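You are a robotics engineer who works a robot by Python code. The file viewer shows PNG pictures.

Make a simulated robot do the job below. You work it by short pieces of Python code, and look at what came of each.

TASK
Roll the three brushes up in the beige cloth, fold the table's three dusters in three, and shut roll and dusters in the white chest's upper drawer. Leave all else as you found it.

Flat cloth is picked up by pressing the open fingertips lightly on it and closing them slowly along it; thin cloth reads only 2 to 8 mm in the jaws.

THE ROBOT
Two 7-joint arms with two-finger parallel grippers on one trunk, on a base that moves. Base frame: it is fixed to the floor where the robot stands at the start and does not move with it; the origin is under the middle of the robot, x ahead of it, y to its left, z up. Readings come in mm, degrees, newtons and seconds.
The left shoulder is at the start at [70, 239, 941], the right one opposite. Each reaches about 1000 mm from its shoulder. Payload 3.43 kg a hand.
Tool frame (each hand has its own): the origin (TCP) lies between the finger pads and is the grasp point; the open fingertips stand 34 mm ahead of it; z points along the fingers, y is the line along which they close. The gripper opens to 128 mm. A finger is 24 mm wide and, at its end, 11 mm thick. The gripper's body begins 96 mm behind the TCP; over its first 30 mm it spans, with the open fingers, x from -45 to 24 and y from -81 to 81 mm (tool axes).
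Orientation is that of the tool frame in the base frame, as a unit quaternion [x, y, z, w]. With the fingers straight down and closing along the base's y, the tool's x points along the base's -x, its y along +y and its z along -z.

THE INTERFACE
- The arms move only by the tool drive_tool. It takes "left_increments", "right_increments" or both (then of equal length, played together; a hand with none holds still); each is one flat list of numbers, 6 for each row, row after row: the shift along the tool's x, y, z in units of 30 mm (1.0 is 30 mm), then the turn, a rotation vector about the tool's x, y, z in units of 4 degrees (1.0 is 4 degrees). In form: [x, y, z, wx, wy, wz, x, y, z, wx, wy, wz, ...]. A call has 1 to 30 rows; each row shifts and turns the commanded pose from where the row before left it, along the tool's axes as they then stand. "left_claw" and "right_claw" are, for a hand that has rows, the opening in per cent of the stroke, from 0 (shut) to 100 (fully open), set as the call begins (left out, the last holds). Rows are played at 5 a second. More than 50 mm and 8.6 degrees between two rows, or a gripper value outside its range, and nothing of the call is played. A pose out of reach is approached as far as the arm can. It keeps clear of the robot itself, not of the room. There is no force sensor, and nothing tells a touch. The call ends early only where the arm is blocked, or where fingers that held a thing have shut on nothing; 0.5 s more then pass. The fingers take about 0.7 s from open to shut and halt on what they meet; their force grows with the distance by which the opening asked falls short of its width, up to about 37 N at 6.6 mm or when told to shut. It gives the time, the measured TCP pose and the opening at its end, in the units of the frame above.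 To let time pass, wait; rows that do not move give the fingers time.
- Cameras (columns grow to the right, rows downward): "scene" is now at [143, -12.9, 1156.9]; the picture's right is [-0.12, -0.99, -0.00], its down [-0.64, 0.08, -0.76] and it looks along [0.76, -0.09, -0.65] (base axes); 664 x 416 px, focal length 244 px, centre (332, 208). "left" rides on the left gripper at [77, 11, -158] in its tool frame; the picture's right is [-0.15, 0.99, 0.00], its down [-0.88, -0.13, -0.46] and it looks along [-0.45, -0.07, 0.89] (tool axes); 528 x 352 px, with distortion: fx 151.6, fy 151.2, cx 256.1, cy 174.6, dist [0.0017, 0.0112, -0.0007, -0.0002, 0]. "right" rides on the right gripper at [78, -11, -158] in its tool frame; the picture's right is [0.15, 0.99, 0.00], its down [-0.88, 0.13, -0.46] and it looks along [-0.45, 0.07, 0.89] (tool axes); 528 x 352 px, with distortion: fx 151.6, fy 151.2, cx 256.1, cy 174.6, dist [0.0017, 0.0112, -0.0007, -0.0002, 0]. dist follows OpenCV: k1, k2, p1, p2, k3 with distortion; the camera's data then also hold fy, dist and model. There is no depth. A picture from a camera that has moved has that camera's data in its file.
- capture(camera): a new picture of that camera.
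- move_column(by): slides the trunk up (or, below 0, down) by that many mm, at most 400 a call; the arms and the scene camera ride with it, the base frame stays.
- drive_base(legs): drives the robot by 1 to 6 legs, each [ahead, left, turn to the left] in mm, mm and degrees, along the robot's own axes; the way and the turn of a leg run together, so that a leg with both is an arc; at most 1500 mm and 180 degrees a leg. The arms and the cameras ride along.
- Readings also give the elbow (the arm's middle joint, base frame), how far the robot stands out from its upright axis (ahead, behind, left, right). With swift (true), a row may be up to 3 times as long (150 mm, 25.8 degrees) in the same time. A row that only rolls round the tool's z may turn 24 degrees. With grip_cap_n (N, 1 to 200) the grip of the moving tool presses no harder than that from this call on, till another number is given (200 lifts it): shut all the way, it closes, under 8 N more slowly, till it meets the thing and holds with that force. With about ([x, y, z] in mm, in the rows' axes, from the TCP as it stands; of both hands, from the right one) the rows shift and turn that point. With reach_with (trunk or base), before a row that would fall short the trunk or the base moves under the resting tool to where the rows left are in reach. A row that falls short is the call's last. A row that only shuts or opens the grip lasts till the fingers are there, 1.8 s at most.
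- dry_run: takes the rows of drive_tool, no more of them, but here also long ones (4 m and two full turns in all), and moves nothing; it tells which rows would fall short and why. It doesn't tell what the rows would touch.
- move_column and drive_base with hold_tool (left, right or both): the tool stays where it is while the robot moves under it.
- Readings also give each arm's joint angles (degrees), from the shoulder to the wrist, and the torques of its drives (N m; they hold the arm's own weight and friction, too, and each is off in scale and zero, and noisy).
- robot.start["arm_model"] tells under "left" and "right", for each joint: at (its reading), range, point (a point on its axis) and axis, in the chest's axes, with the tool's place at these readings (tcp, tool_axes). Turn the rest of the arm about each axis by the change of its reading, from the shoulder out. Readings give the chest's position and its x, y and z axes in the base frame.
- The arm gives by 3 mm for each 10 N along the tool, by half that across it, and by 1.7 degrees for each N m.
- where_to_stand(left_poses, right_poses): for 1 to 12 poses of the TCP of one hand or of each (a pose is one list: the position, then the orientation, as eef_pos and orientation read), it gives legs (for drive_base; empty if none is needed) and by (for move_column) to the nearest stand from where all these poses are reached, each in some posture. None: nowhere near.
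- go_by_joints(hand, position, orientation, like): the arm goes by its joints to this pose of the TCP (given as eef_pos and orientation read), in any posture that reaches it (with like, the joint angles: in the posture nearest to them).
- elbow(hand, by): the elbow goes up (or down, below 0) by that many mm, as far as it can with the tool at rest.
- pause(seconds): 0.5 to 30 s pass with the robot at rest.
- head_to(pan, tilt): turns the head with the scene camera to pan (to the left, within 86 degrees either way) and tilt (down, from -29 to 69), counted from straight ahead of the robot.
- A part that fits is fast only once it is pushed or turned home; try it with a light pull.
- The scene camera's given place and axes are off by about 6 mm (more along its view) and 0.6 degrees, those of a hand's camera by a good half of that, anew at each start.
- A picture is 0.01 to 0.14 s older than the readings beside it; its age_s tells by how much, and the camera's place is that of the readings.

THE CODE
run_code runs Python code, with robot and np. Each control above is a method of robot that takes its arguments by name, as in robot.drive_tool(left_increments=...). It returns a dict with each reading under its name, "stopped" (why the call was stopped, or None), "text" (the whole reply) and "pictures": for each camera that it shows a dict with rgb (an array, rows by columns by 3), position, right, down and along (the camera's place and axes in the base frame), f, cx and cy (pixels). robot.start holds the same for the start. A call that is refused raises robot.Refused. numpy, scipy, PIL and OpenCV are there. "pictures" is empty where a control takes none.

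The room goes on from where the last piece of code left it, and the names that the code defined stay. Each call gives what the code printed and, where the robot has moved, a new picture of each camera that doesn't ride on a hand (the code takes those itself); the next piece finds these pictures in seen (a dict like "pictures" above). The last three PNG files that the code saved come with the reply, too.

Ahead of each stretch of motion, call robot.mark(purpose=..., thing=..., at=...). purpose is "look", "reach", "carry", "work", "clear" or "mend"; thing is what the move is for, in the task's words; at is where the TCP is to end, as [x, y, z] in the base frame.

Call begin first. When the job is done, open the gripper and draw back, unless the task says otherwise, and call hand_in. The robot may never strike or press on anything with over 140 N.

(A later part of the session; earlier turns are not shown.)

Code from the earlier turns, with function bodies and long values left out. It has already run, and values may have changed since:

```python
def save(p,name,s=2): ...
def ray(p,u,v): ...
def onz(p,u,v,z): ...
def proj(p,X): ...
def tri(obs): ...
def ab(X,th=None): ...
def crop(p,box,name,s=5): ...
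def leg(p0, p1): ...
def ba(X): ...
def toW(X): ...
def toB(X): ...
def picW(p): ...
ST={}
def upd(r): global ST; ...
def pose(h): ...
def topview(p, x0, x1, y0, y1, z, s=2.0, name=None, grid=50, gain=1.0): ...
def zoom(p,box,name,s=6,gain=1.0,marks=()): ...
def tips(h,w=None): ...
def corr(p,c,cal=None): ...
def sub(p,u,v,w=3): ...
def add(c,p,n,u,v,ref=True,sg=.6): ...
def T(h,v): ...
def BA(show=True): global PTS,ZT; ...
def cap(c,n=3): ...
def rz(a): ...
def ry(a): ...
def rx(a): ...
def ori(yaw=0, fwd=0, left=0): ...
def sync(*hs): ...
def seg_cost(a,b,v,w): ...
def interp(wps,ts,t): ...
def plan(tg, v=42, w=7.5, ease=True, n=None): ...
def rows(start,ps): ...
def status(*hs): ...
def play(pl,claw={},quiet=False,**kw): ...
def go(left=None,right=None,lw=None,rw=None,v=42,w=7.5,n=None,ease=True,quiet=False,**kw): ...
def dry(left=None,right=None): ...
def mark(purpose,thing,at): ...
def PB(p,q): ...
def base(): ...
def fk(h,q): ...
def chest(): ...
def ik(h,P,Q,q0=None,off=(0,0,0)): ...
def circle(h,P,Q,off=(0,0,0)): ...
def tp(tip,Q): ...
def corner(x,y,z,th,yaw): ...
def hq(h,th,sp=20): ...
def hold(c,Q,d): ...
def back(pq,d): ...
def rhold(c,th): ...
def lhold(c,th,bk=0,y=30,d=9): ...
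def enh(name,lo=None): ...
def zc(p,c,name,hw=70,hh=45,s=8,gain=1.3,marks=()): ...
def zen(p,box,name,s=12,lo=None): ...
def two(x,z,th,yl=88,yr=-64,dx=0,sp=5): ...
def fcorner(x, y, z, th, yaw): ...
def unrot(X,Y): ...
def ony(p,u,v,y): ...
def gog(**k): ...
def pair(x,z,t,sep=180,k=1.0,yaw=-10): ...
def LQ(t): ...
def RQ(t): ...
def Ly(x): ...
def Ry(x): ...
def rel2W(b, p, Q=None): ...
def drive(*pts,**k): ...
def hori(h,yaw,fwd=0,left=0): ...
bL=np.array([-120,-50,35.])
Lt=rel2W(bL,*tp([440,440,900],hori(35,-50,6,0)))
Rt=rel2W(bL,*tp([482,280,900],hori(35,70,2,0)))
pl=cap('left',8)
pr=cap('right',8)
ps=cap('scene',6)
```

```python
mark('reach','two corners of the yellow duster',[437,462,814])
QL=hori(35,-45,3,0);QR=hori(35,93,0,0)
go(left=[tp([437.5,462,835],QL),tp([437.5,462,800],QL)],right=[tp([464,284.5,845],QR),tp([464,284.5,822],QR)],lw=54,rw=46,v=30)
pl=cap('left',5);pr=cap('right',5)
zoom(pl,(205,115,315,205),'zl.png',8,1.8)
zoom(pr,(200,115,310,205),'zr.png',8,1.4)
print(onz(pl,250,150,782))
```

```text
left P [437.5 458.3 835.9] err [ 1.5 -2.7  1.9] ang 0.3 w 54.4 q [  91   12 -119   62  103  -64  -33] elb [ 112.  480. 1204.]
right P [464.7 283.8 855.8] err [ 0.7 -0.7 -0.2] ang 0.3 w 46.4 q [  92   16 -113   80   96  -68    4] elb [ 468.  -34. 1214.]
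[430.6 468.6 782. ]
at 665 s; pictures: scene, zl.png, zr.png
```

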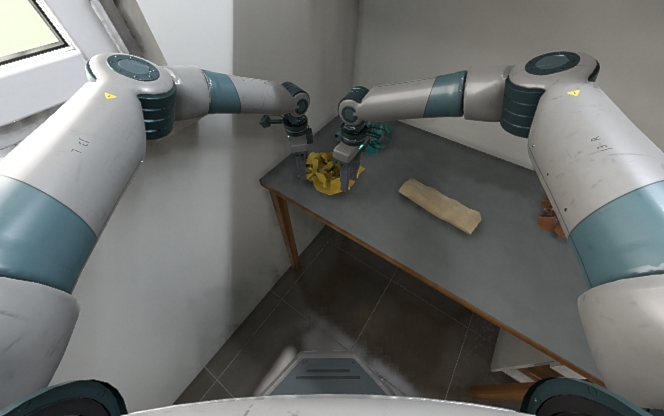

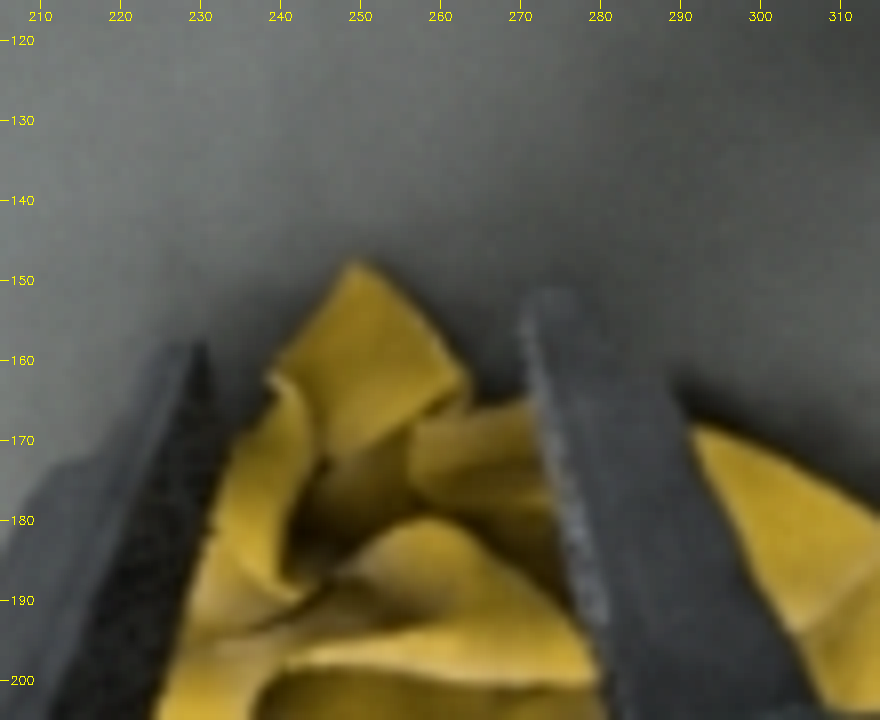

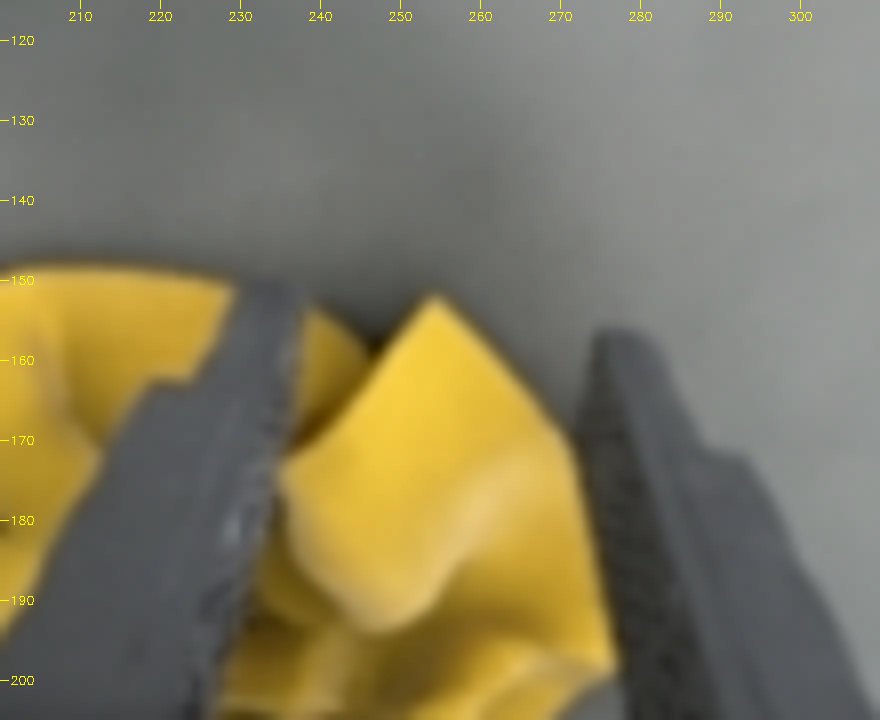

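```python
ps2=cap('scene',4)
zoom(ps2,(0,0,330,208),'zs.png',3,1.3)
print(ST['left_joint torques'],ST['right_joint torques'],toW(ST['chest position']))
print(ST['text'][-600:])
save(pl,'l.png')
```

```text
[24.3, 1.66, 3.48, -3.03, 0.2, 0.36, -0.14] [34.51, -0.26, 6.92, -1.51, -0.09, -0.01, 0.18] [-117.2  -48.1 1209.8]
p_width: 46.4
right_joint angles: [92.3, 15.8, -113.0, 79.5, 96.3, -68.3, 4.2]
right_joint torques: [34.51, -0.26, 6.92, -1.51, -0.09, -0.01, 0.18]
right_elbow: [1090.0, 323.0, 1214.0]
left joints allow a turn about the tool's z of: [140.0, -210.0]
right joints allow a turn about the tool's z of: [170.0, -170.0]
trunk travel left (down, up): [-691.0, 249.0]
robot x, y, heading: [691.4, 759.6, -14.2]
stands out: [810.0, 300.0, 380.0, 410.0]
chest position: [697.0, 756.5, 1209.8]
chest axes: [[0.9703, -0.242, -0.003], [0.2421, 0.9703, 0.0017], [0.0025, -0.0023, 1.0]]
head pan, tilt: [-0.1, 52.0]
at 665 s; pictures: zs.png, l.png
```

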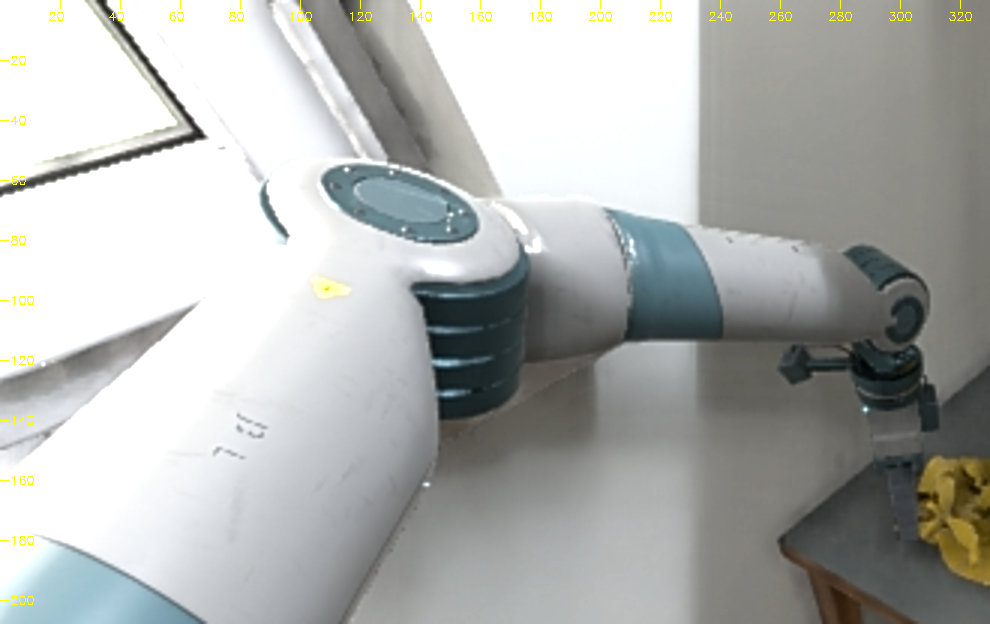

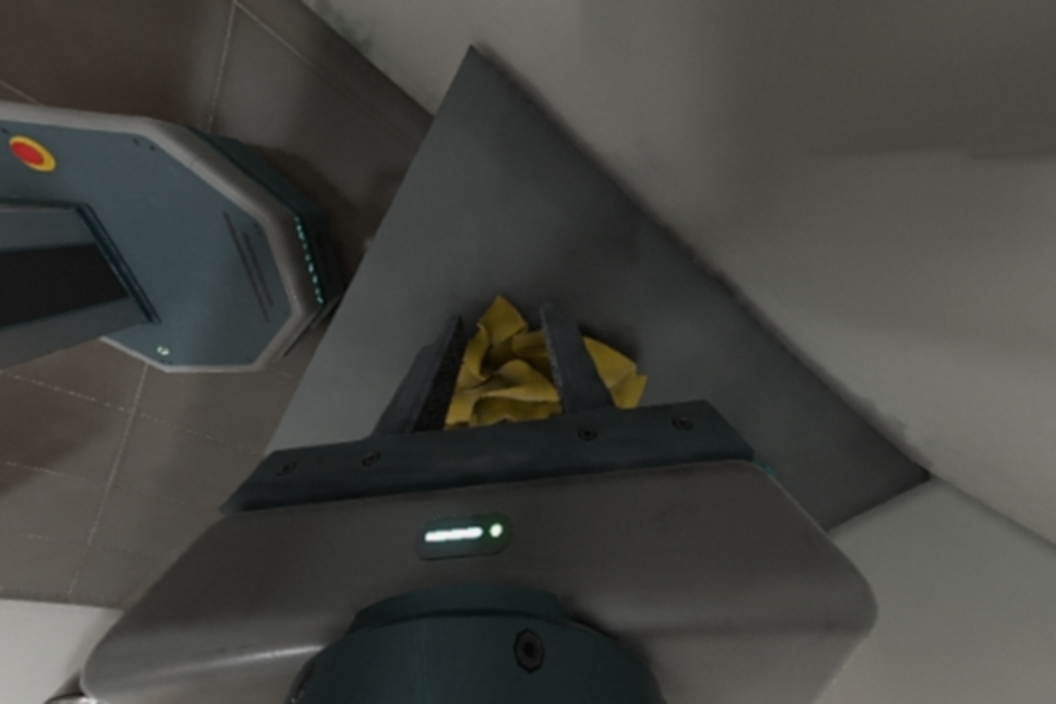

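```python
mark('mend','left elbow clear of the window sill',[437,462,834])
r=upd(robot.elbow(hand='left',by=70));print(r['stopped'])
status();print(ST['left_joint torques'])
ps2=cap('scene',4)
zoom(ps2,(0,0,330,208),'zs.png',3,1.3)
```

```text
None
left P [436.2 460.9 833.9] err [ 0.2 -0.1 -0.1] ang 0.2 w 54.4 q [ 100    4 -143   62  129  -50  -40] elb [ 141.  441. 1261.]
right P [464.6 285.5 855.4] err [ 0.6  1.  -0.6] ang 0.2 w 46.4 q [  92   16 -113   80   96  -68    4] elb [ 468.  -34. 1215.]
[32.76, -2.32, 3.68, -4.73, -0.01, 0.38, -0.12]
at 666 s; pictures: scene, zs.png
```

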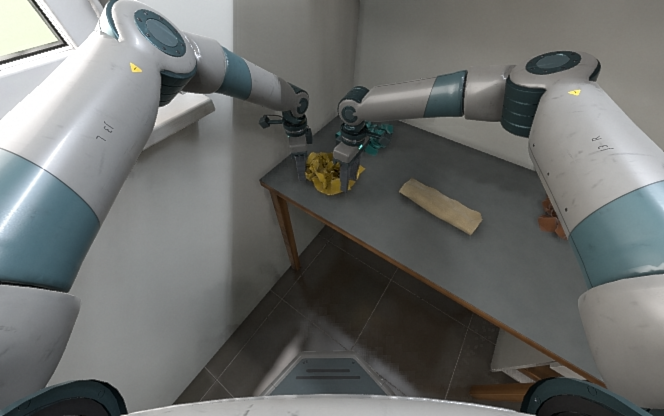

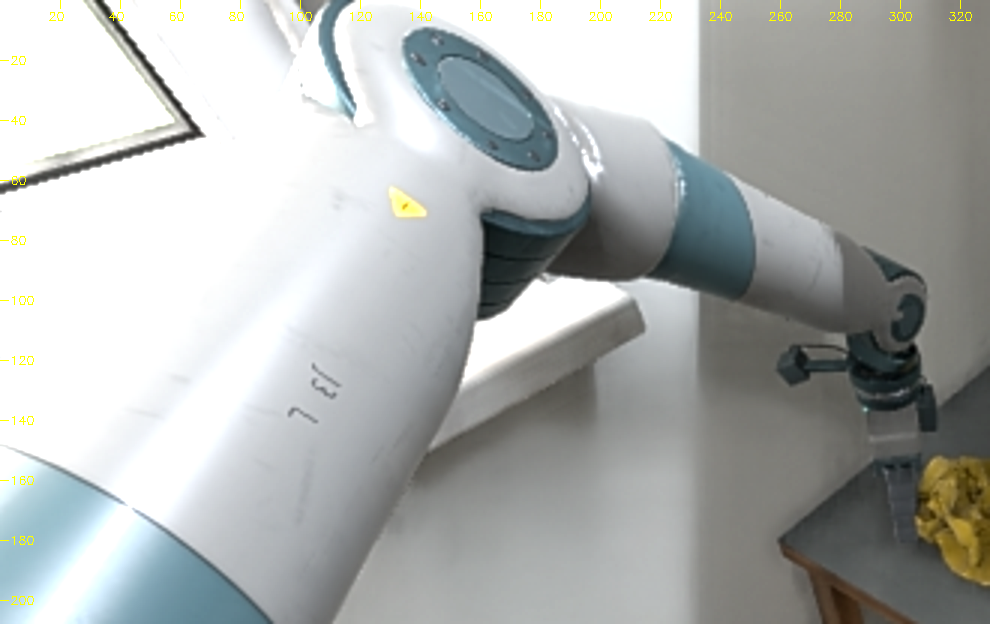

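```python
mark('reach','two corners of the yellow duster',[437,462,814])
go(left=[tp([438.5,461.5,779.9],QL)],right=[tp([464,286,796],QR)],v=16)
gog(lw=0,rw=0,n=3,grip_cap_n=25)
pl=cap('left',5);pr=cap('right',5)
zoom(pl,(205,115,315,205),'zl.png',8,1.8)
zoom(pr,(200,115,310,205),'zr.png',8,1.4)
```

```text
left P [437.7 459.9 816.4] err [ 0.7 -0.6  2.5] ang 0.5 w 54.4 q [  97    5 -139   60  124  -52  -39] elb [ 140.  446. 1236.]
right P [464.9 285.9 829.6] err [ 0.9 -0.1 -0.4] ang 0.2 w 46.4 q [  90   15 -113   78   95  -67    4] elb [ 467.  -30. 1197.]
left P [437.4 459.6 815.3] err [ 0.3 -0.9  1.4] ang 0.3 w 2.5 q [  97    5 -139   60  124  -52  -39] elb [ 139.  447. 1236.]
right P [465.7 285.5 830.1] err [ 1.7 -0.5  0.1] ang 0.3 w 1.6 q [  90   16 -113   78   95  -67    4] elb [ 468.  -31. 1196.]
at 671 s; pictures: scene, zl.png, zr.png
```

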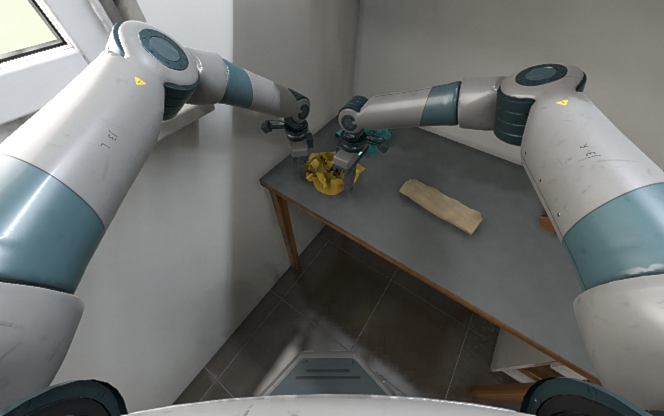

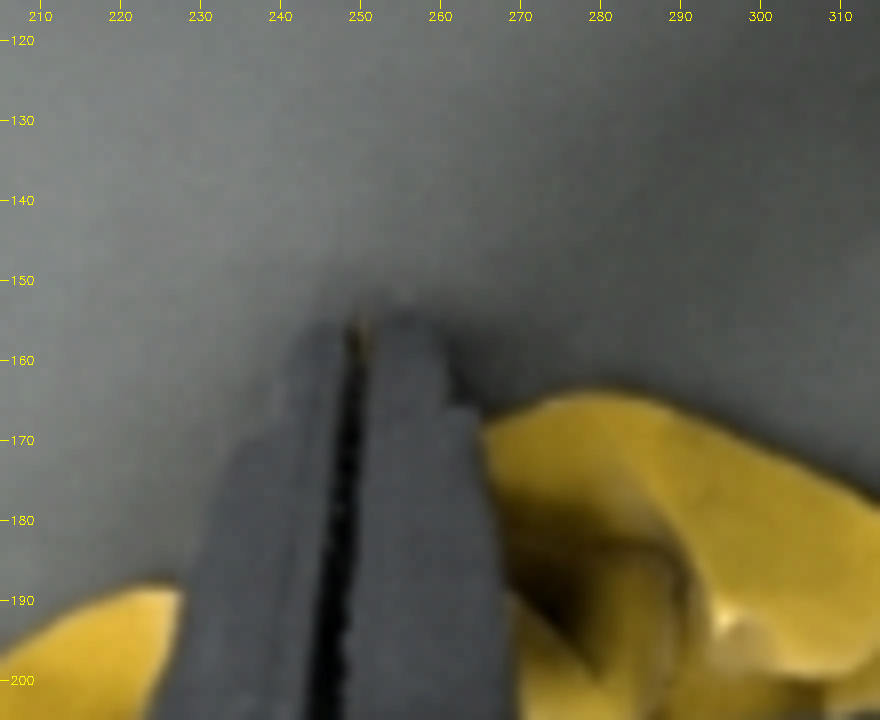

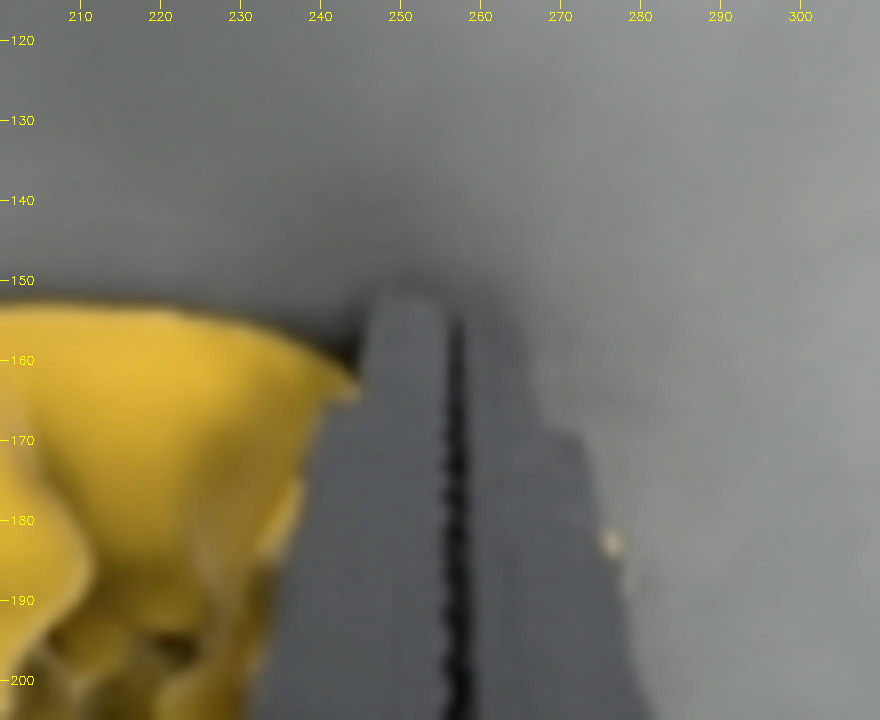

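```python
def fromrel(x,y,z,b=None):
    b=base() if b is None else b
    return np.r_[b[:2],0]+rz(b[2]).apply([x,y,z])
def torel(P,b=None):
    b=base() if b is None else b
    return rz(-b[2]).apply(np.array(P)-np.r_[b[:2],0])
def tip(h):
    P,Q=pose(h);return P+Q.apply([0,0,34])
print(torel(tip('left')),torel(tip('right')))
H=base()[2]
def rp(x,y,z,yaw,fwd=0,left=0,b=None):
    b=base() if b is None else b
    return tp(fromrel(x,y,z,b),rz(b[2])*ori(yaw,fwd,left))
mark('carry','yellow duster',fromrel(700,10,1130))
go(left=[rp(745,85,860,-82,4),rp(720,45,990,-88,8),rp(700,15,1100,-90,12)],right=[rp(680,-100,865,66,2),rp(690,-170,990,82,8),rp(700,-225,1100,90,12)],v=36)
ps=cap('scene',4)
zc(ps,fromrel(700,-105,950),'zs.png',hw=80,hh=70,s=6,gain=1.5)
```

```text
[753.2  96.1 781.3] [674.9 -62.7 796.1]
left P [ 437.1  358.  1133.5] err [ 1.3 -1.6  0.2] ang 0.3 w 2.5 q [ 121   10 -116   80  113  -72  -28] elb [  76.  440. 1418.]
right P [ 573.7  161.6 1132.6] err [ 0.3 -1.4 -0.7] ang 0.2 w 1.6 q [ 116   37 -106   91  101  -82  -38] elb [ 477. -204. 1359.]
at 676 s; pictures: scene, zs.png
```

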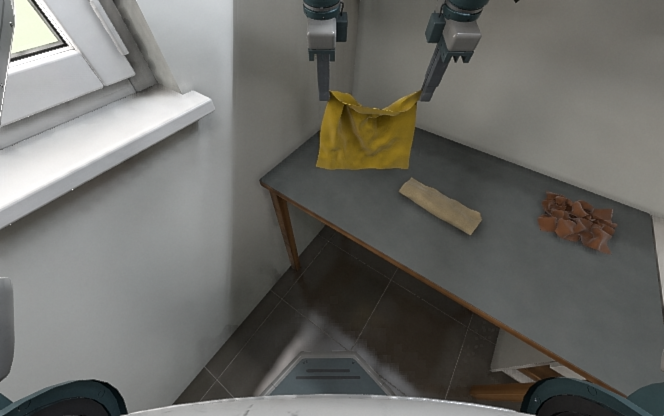

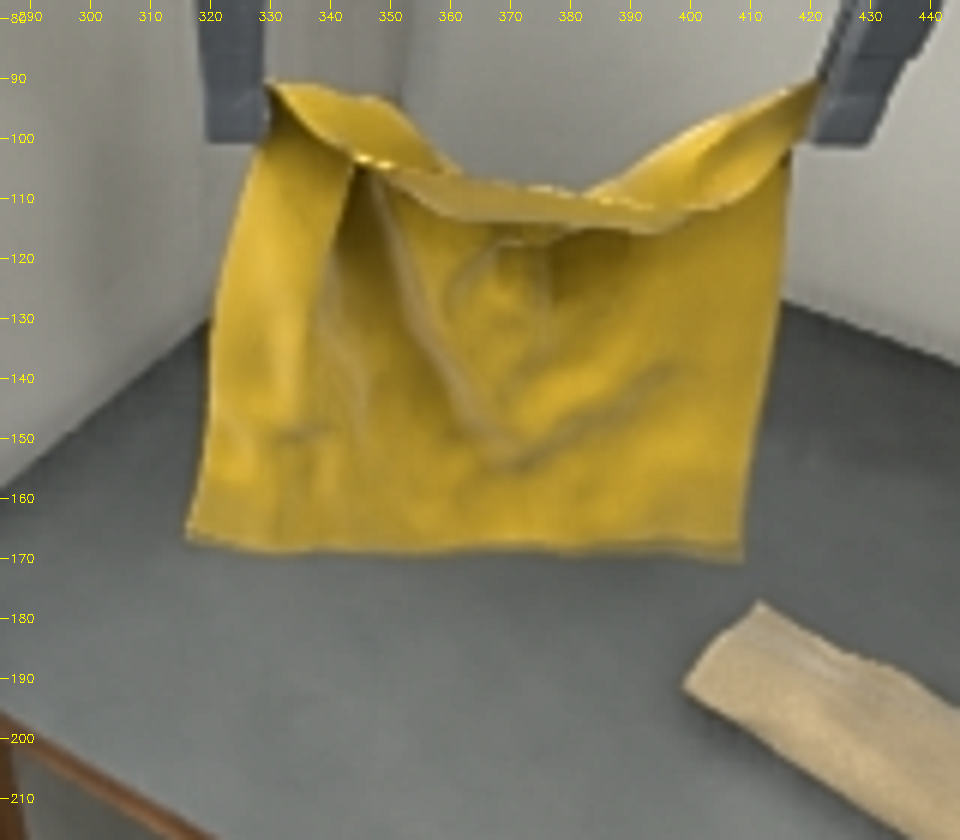

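```python
pl=cap('left',4);pr=cap('right',4)
def onrelx(p,u,v,x):
    d=ray(p,u,v);o=torel(p['position']);dd=rz(-base()[2]).apply(d);return o+dd*(x-o[0])/dd[0]
for x in (680,700,720):
    print(x,[onrelx(ps,u,v,x).round() for u,v in [(316,167),(409,170.5),(329.5,91),(422,90),(375,114)]])
save(pl,'l.png');save(pr,'r.png')
```

```text
680 [array([680.,  40., 893.]), array([ 680., -243.,  880.]), array([ 680.,   -1., 1124.]), array([ 680., -207., 1128.]), array([ 680., -111., 1068.])]
700 [array([700.,  41., 874.]), array([ 700., -252.,  861.]), array([ 700.,   -1., 1114.]), array([ 700., -215., 1118.]), array([ 700., -115., 1056.])]
720 [array([720.,  43., 855.]), array([ 720., -261.,  841.]), array([ 720.,   -0., 1103.]), array([ 720., -223., 1108.]), array([ 720., -119., 1043.])]
at 677 s; pictures: l.png, r.png
```

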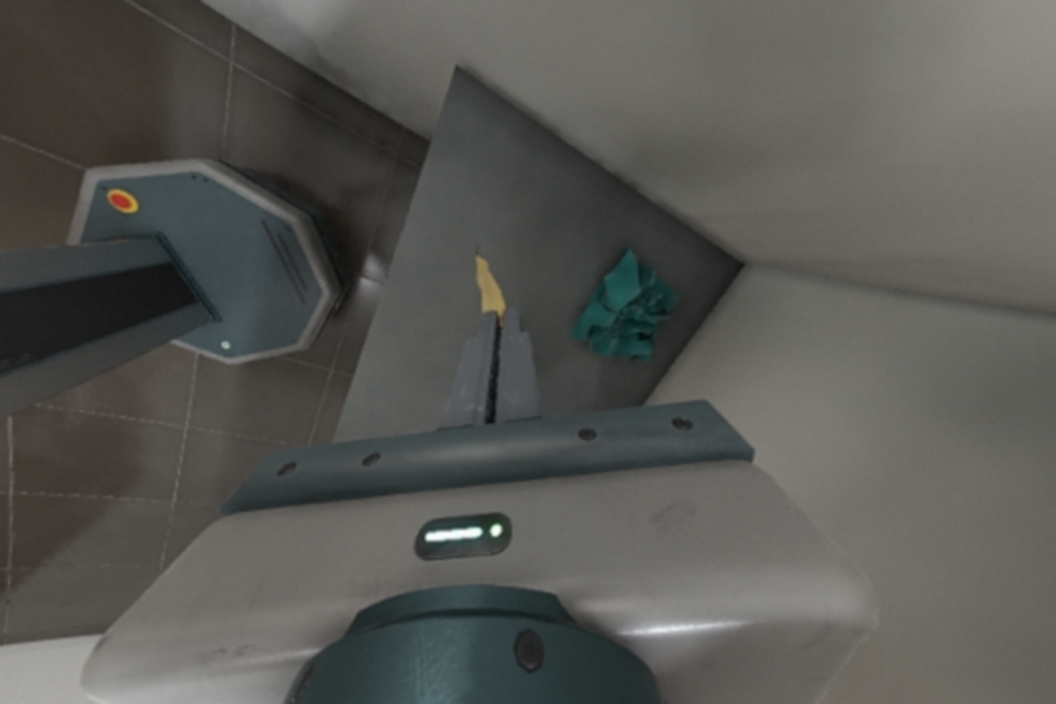

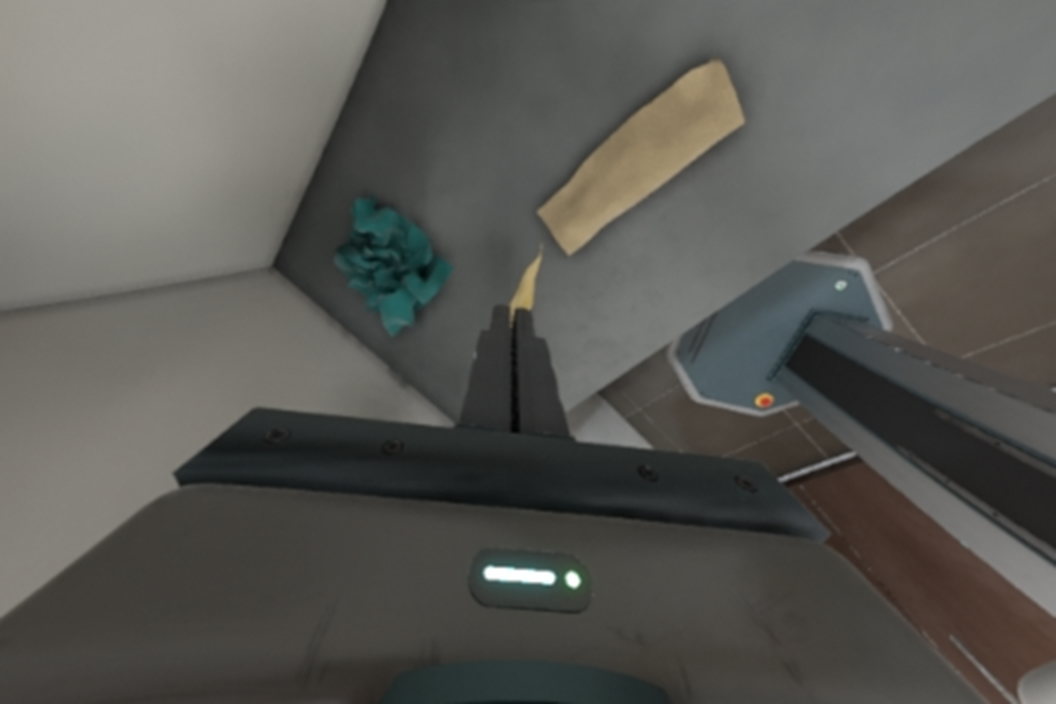

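```python
teal_views=dict(l=cap('left',8),r=cap('right',8),s=cap('scene',6))
zoom(pl,(220,110,270,170),'zl.png',12,1.5);zoom(pr,(240,110,290,170),'zr.png',12,1.5)
X1,e1=tri([(ps,316,167),(pl,239,123)]);X2,e2=tri([(ps,409,170.5),(pr,271,122)])
print(torel(X1),e1,torel(X2),e2,np.linalg.norm(X1-X2))
```

```text
[711.1  39.9 864.1] [array([ 0.7, -0.2]), array([-0.3, -0.8])] [ 708.6 -251.3  855.3] [array([-1.2, -0.7]), array([ 1.1, -1.3])] 291.4136645206394
at 677 s; pictures: zl.png, zr.png
```

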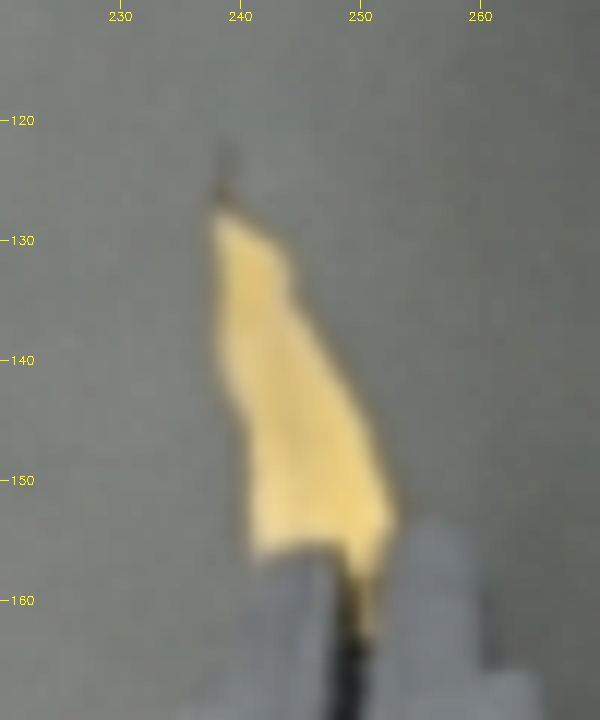

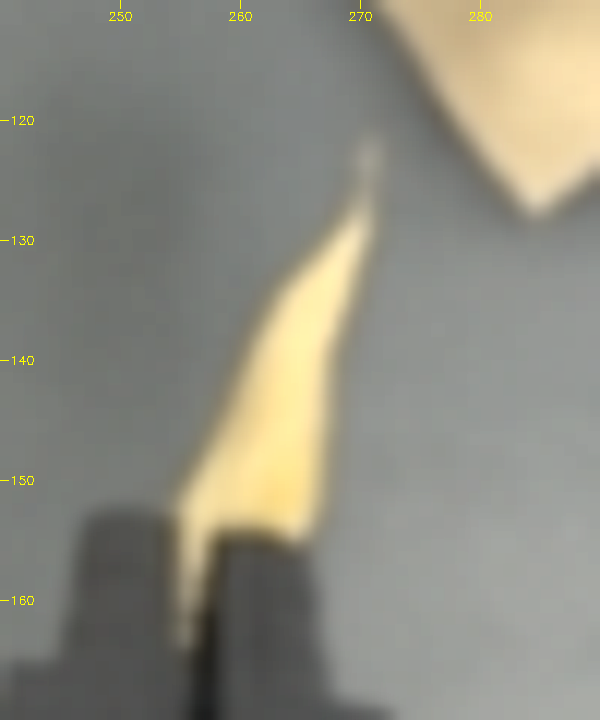

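```python
mark('carry','yellow duster',[590,-335,1134])
go(left=[rp(640,5,1100,-90,6)],right=[rp(640,-263,1100,90,6)],v=30)
drive([-50,-205,0])
status()
ps=cap('scene',4);pl=cap('left',4);pr=cap('right',4)
zc(ps,fromrel(640,-129,950),'zs.png',hw=85,hh=70,s=6,gain=1.5)
print(tip('left'),tip('right'))
```

```text
left P [ 396.5  317.8 1134.1] err [ 1.3 -1.1  0.3] ang 0.1 w 2.5 q [ 122   11 -114   86  118  -75  -24] elb [  68.  441. 1428.]
right P [ 548.9   98.8 1133.4] err [-0.  -0.6 -0.4] ang 0.3 w 1.6 q [ 118   43 -107   98  105  -87  -38] elb [ 475. -252. 1358.]
base [ -51.6 -200.9    0.3] None
left P [ 586.1 -194.8 1133.9] err [0. 0. 0.] ang 0.0 w 2.5 q [ 122   11 -114   86  118  -75  -24] elb [ 386.   92. 1428.]
right P [ 587.2 -461.2 1133.3] err [0. 0. 0.] ang 0.0 w 1.6 q [ 118   43 -107   98  105  -87  -38] elb [ 327. -708. 1358.]
[ 589.5 -194.7 1100.1] [ 590.6 -461.3 1099.5]
at 682 s; pictures: scene, zs.png
```

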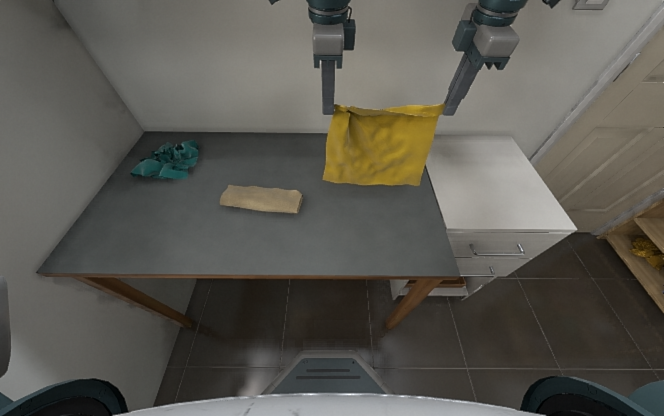

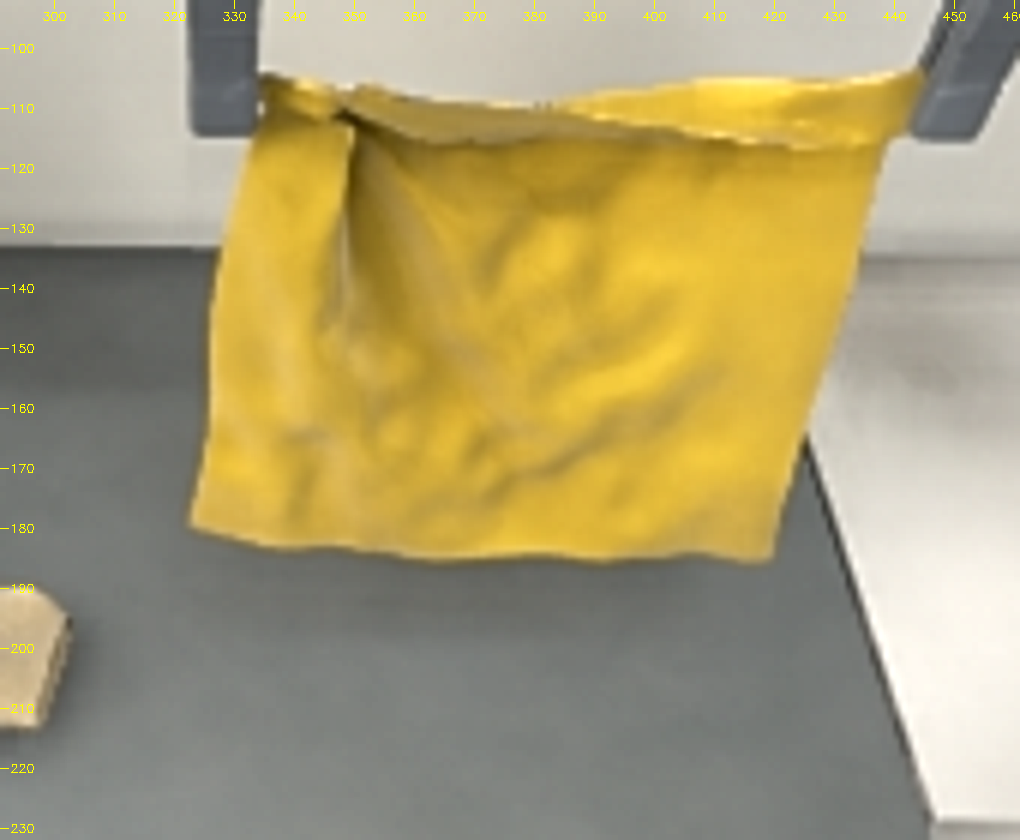

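```python
ps=cap('scene',10)
zoom(ps,(320,95,390,145),'zs.png',14,1.5)
zoom(ps,(390,95,460,145),'zs2.png',14,1.5)
print([onrelx(ps,u,v,642).round() for u,v in [(322.5,179.5),(420,185.5),(380,185),(334,104),(445,104)]])
save(pl,'l.png')
```

```text
[array([642.,  19., 880.]), array([ 642., -276.,  856.]), array([ 642., -154.,  858.]), array([ 642.,  -11., 1116.]), array([ 642., -252., 1118.])]
at 682 s; pictures: zs.png, zs2.png, l.png
```

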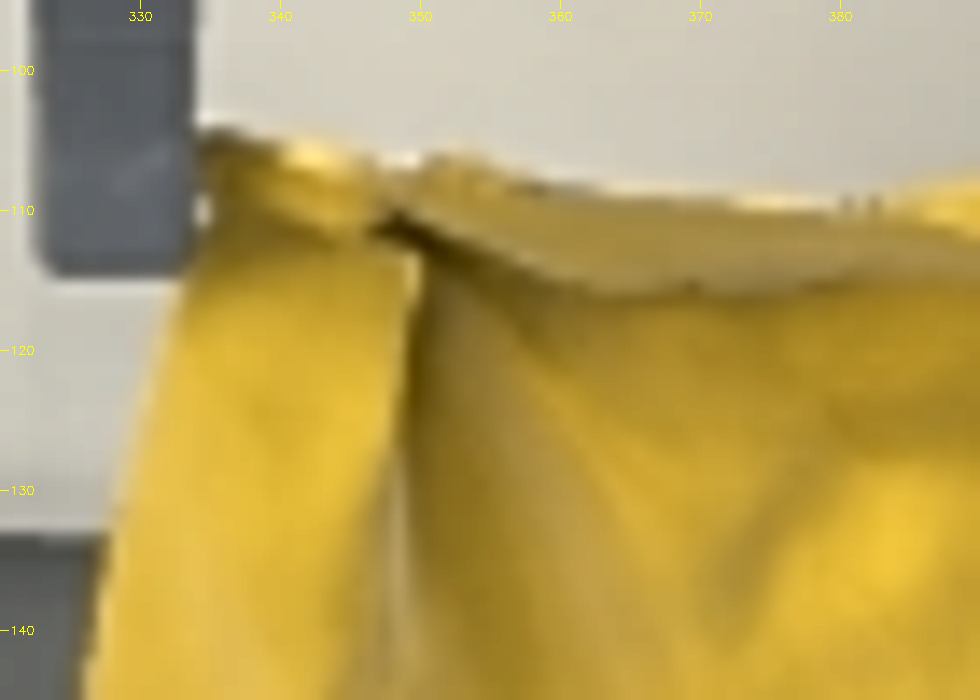

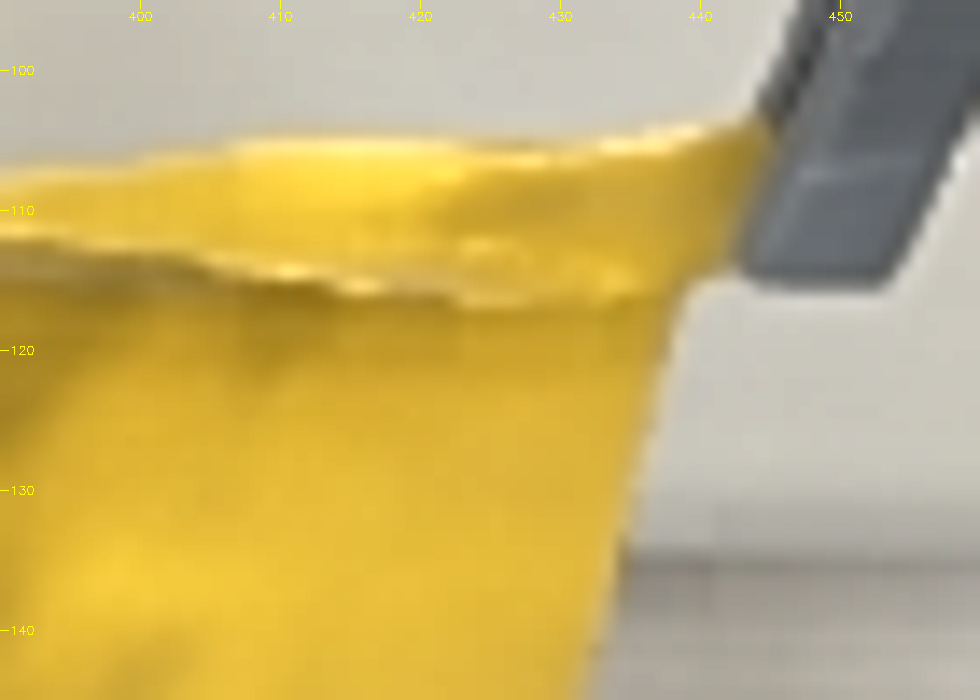

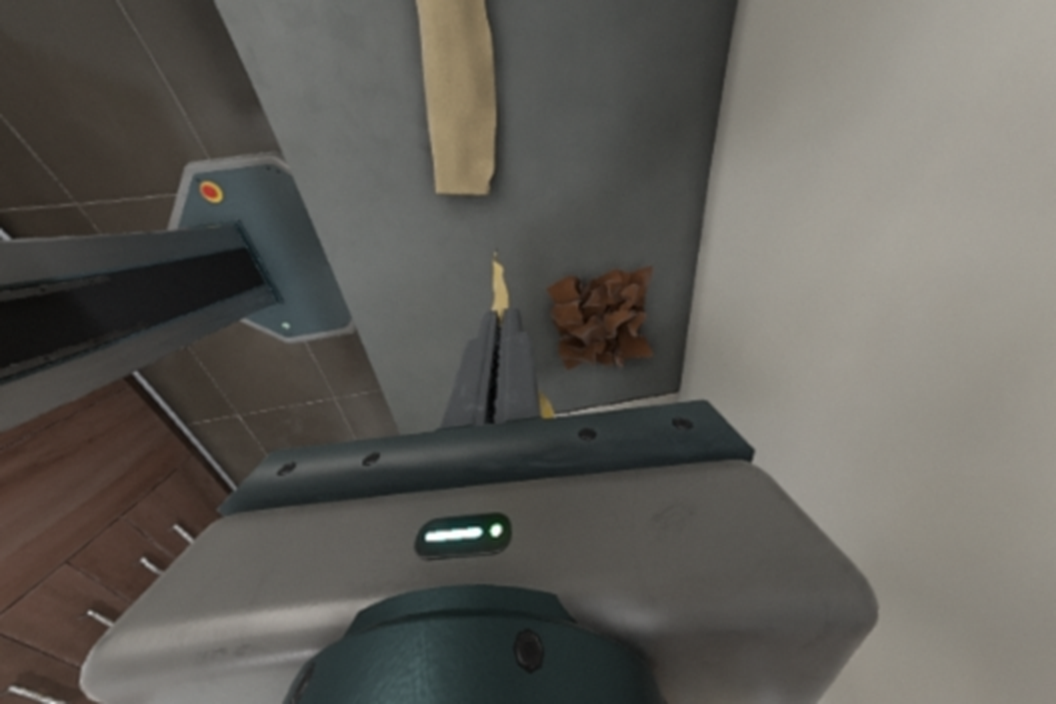

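```python
YC=-329;SEP=273
def dz(x,z,t=0,sep=None,yc=None,yaw=0,lean=0):
    s=(SEP if sep is None else sep)/2;yc=YC if yc is None else yc
    return tp([x,yc+s,z],ori(-90-yaw,t,lean)),tp([x,yc-s,z],ori(90+yaw,t,-lean))
def go2(lst,**k):
    return go(left=[a for a,b in lst],right=[b for a,b in lst],**k)
mark('work','yellow duster: fold in three',[505,YC,976])
go2([dz(625,1062,4),dz(632,1036,4),dz(600,1012,2),dz(505,944,0)],v=17)
ps=cap('scene',5);pl=cap('left',5);pr=cap('right',5)
zc(ps,[540,YC,850],'zs.png',hw=85,hh=60,s=6,gain=1.5)
zc(pl,[550,-190,790],'zl.png',hw=70,hh=50,s=7,gain=1.5)
zc(pr,[550,-470,790],'zr.png',hw=70,hh=50,s=7,gain=1.3)
```

```text
left P [ 505.1 -192.5  978.2] err [ 0.1 -0.   0.2] ang 0.4 w 2.5 q [ 114   11 -121  103  109  -61  -10] elb [ 414.   98. 1369.]
right P [ 505.4 -465.   978.1] err [0.4 0.5 0.1] ang 0.2 w 1.6 q [ 108   49 -113  114   96  -77  -27] elb [ 321. -741. 1290.]
at 686 s; pictures: scene, zs.png, zl.png, zr.png
```

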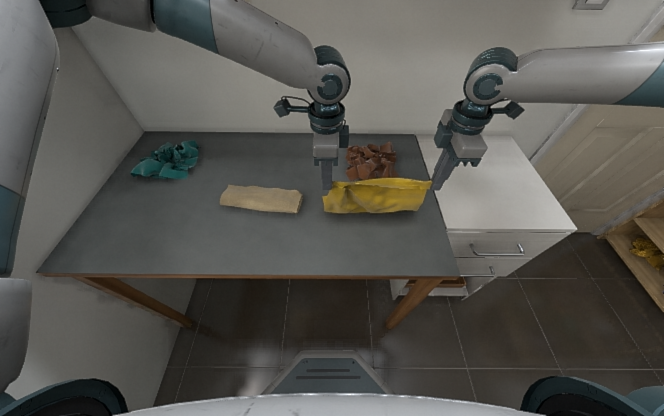

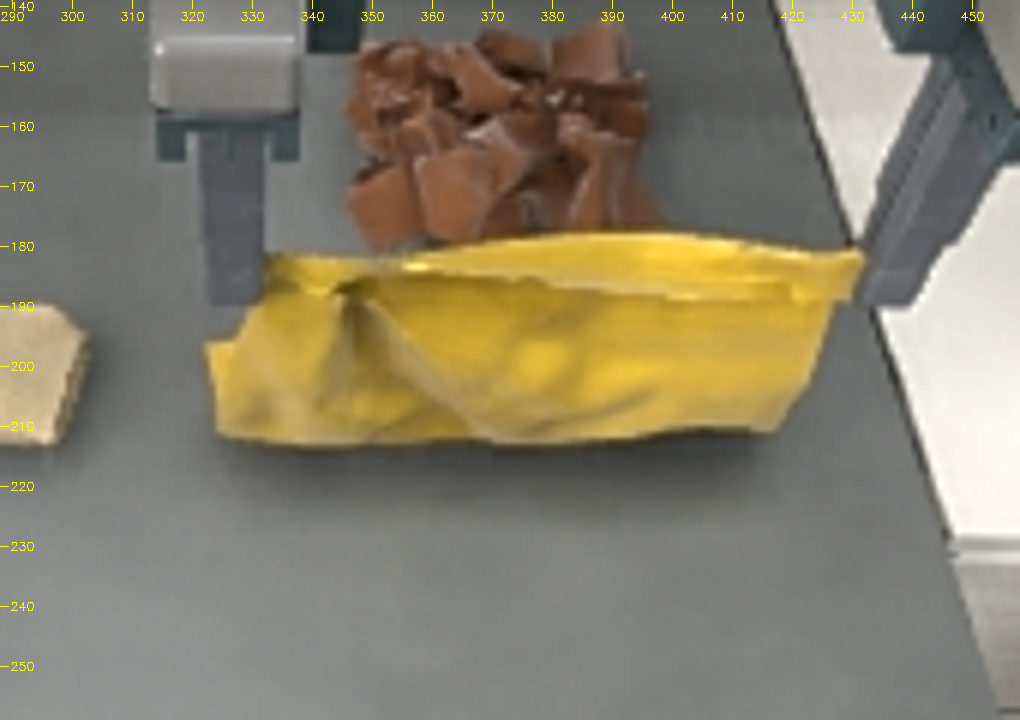

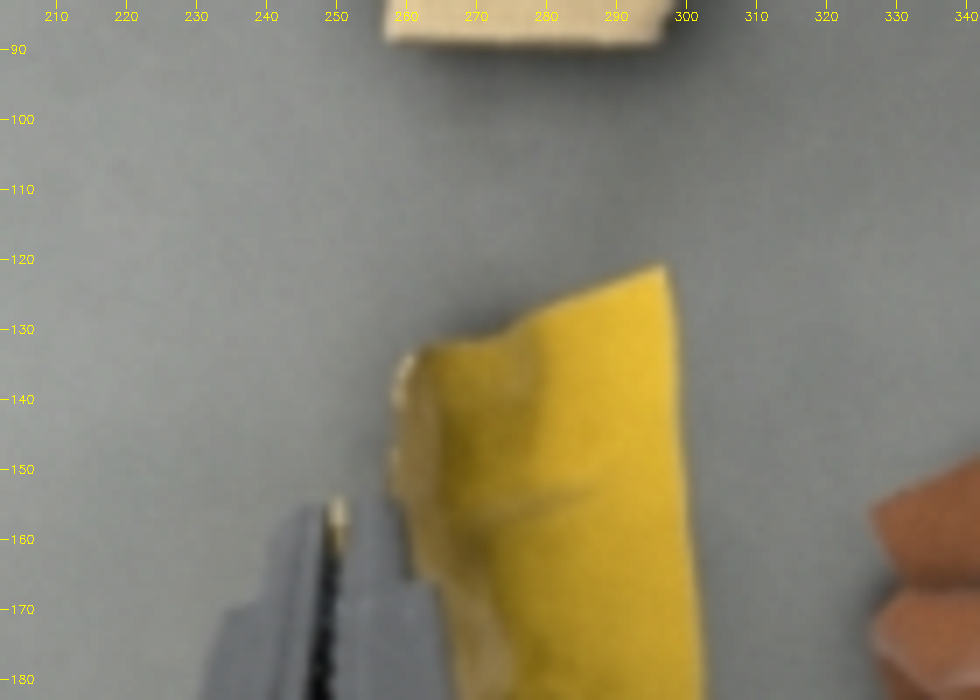

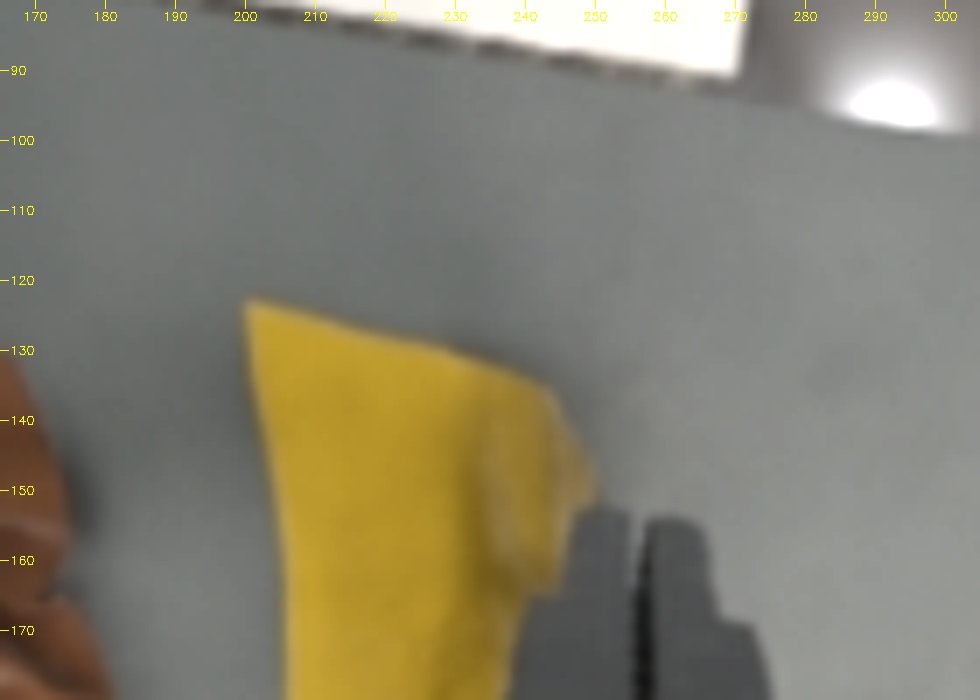

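```python
print('corners',onz(pl,297,121,780).round(1),onz(pr,200,123,780).round(1), onz(ps,322.5,196,780).round(1))
print('edge',[onz(pl,u,v,780).round() for u,v in [(299,140),(301,170)]],[onz(pr,u,v,780).round() for u,v in [(204,145),(206,170)]])
print('bend L',tri([(pl,261,133),(ps,324.5,211)]))
print('bend R',tri([(pr,243.5,135.5),(ps,423,203)]),tri([(pr,232,131),(ps,417,211)]))
for z in (785,795,805):print(z,[onz(ps,u,v,z).round() for u,v in [(325,211.5),(345,213.5),(380,213),(400,211),(417,211)]])
topview(pl,460,680,-330,-130,781,s=4,name='tl.png',gain=1.5,grid=20)
topview(pr,460,680,-530,-330,781,s=4,name='tr.png',gain=1.4,grid=20)
```

```text
corners [ 607.5 -172.9  780. ] [ 629.4 -473.   780. ] [ 610.2 -175.6  780. ]
edge [array([ 611., -217.,  780.]), array([ 615., -298.,  780.])] [array([ 622., -424.,  780.]), array([ 618., -359.,  780.])]
bend L (array([ 524. , -182.7,  811.9]), [array([0.4, 0.9]), array([-0.7,  0.2])])
bend R (array([ 530.2, -473.1,  846. ]), [array([-0.7,  0.6]), array([0.5, 0.4])]) (array([ 553.2, -471.5,  785.4]), [array([ 2.3, -1.8]), array([-1.6, -1.5])])
785 [array([ 543., -185.,  785.]), array([ 536., -248.,  785.]), array([ 539., -358.,  785.]), array([ 547., -422.,  785.]), array([ 548., -475.,  785.])]
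795 [array([ 535., -186.,  795.]), array([ 528., -247.,  795.]), array([ 531., -355.,  795.]), array([ 540., -418.,  795.]), array([ 540., -471.,  795.])]
805 [array([ 528., -186.,  805.]), array([ 521., -246.,  805.]), array([ 524., -353.,  805.]), array([ 532., -415.,  805.]), array([ 533., -467.,  805.])]
at 686 s; pictures: tl.png, tr.png
```

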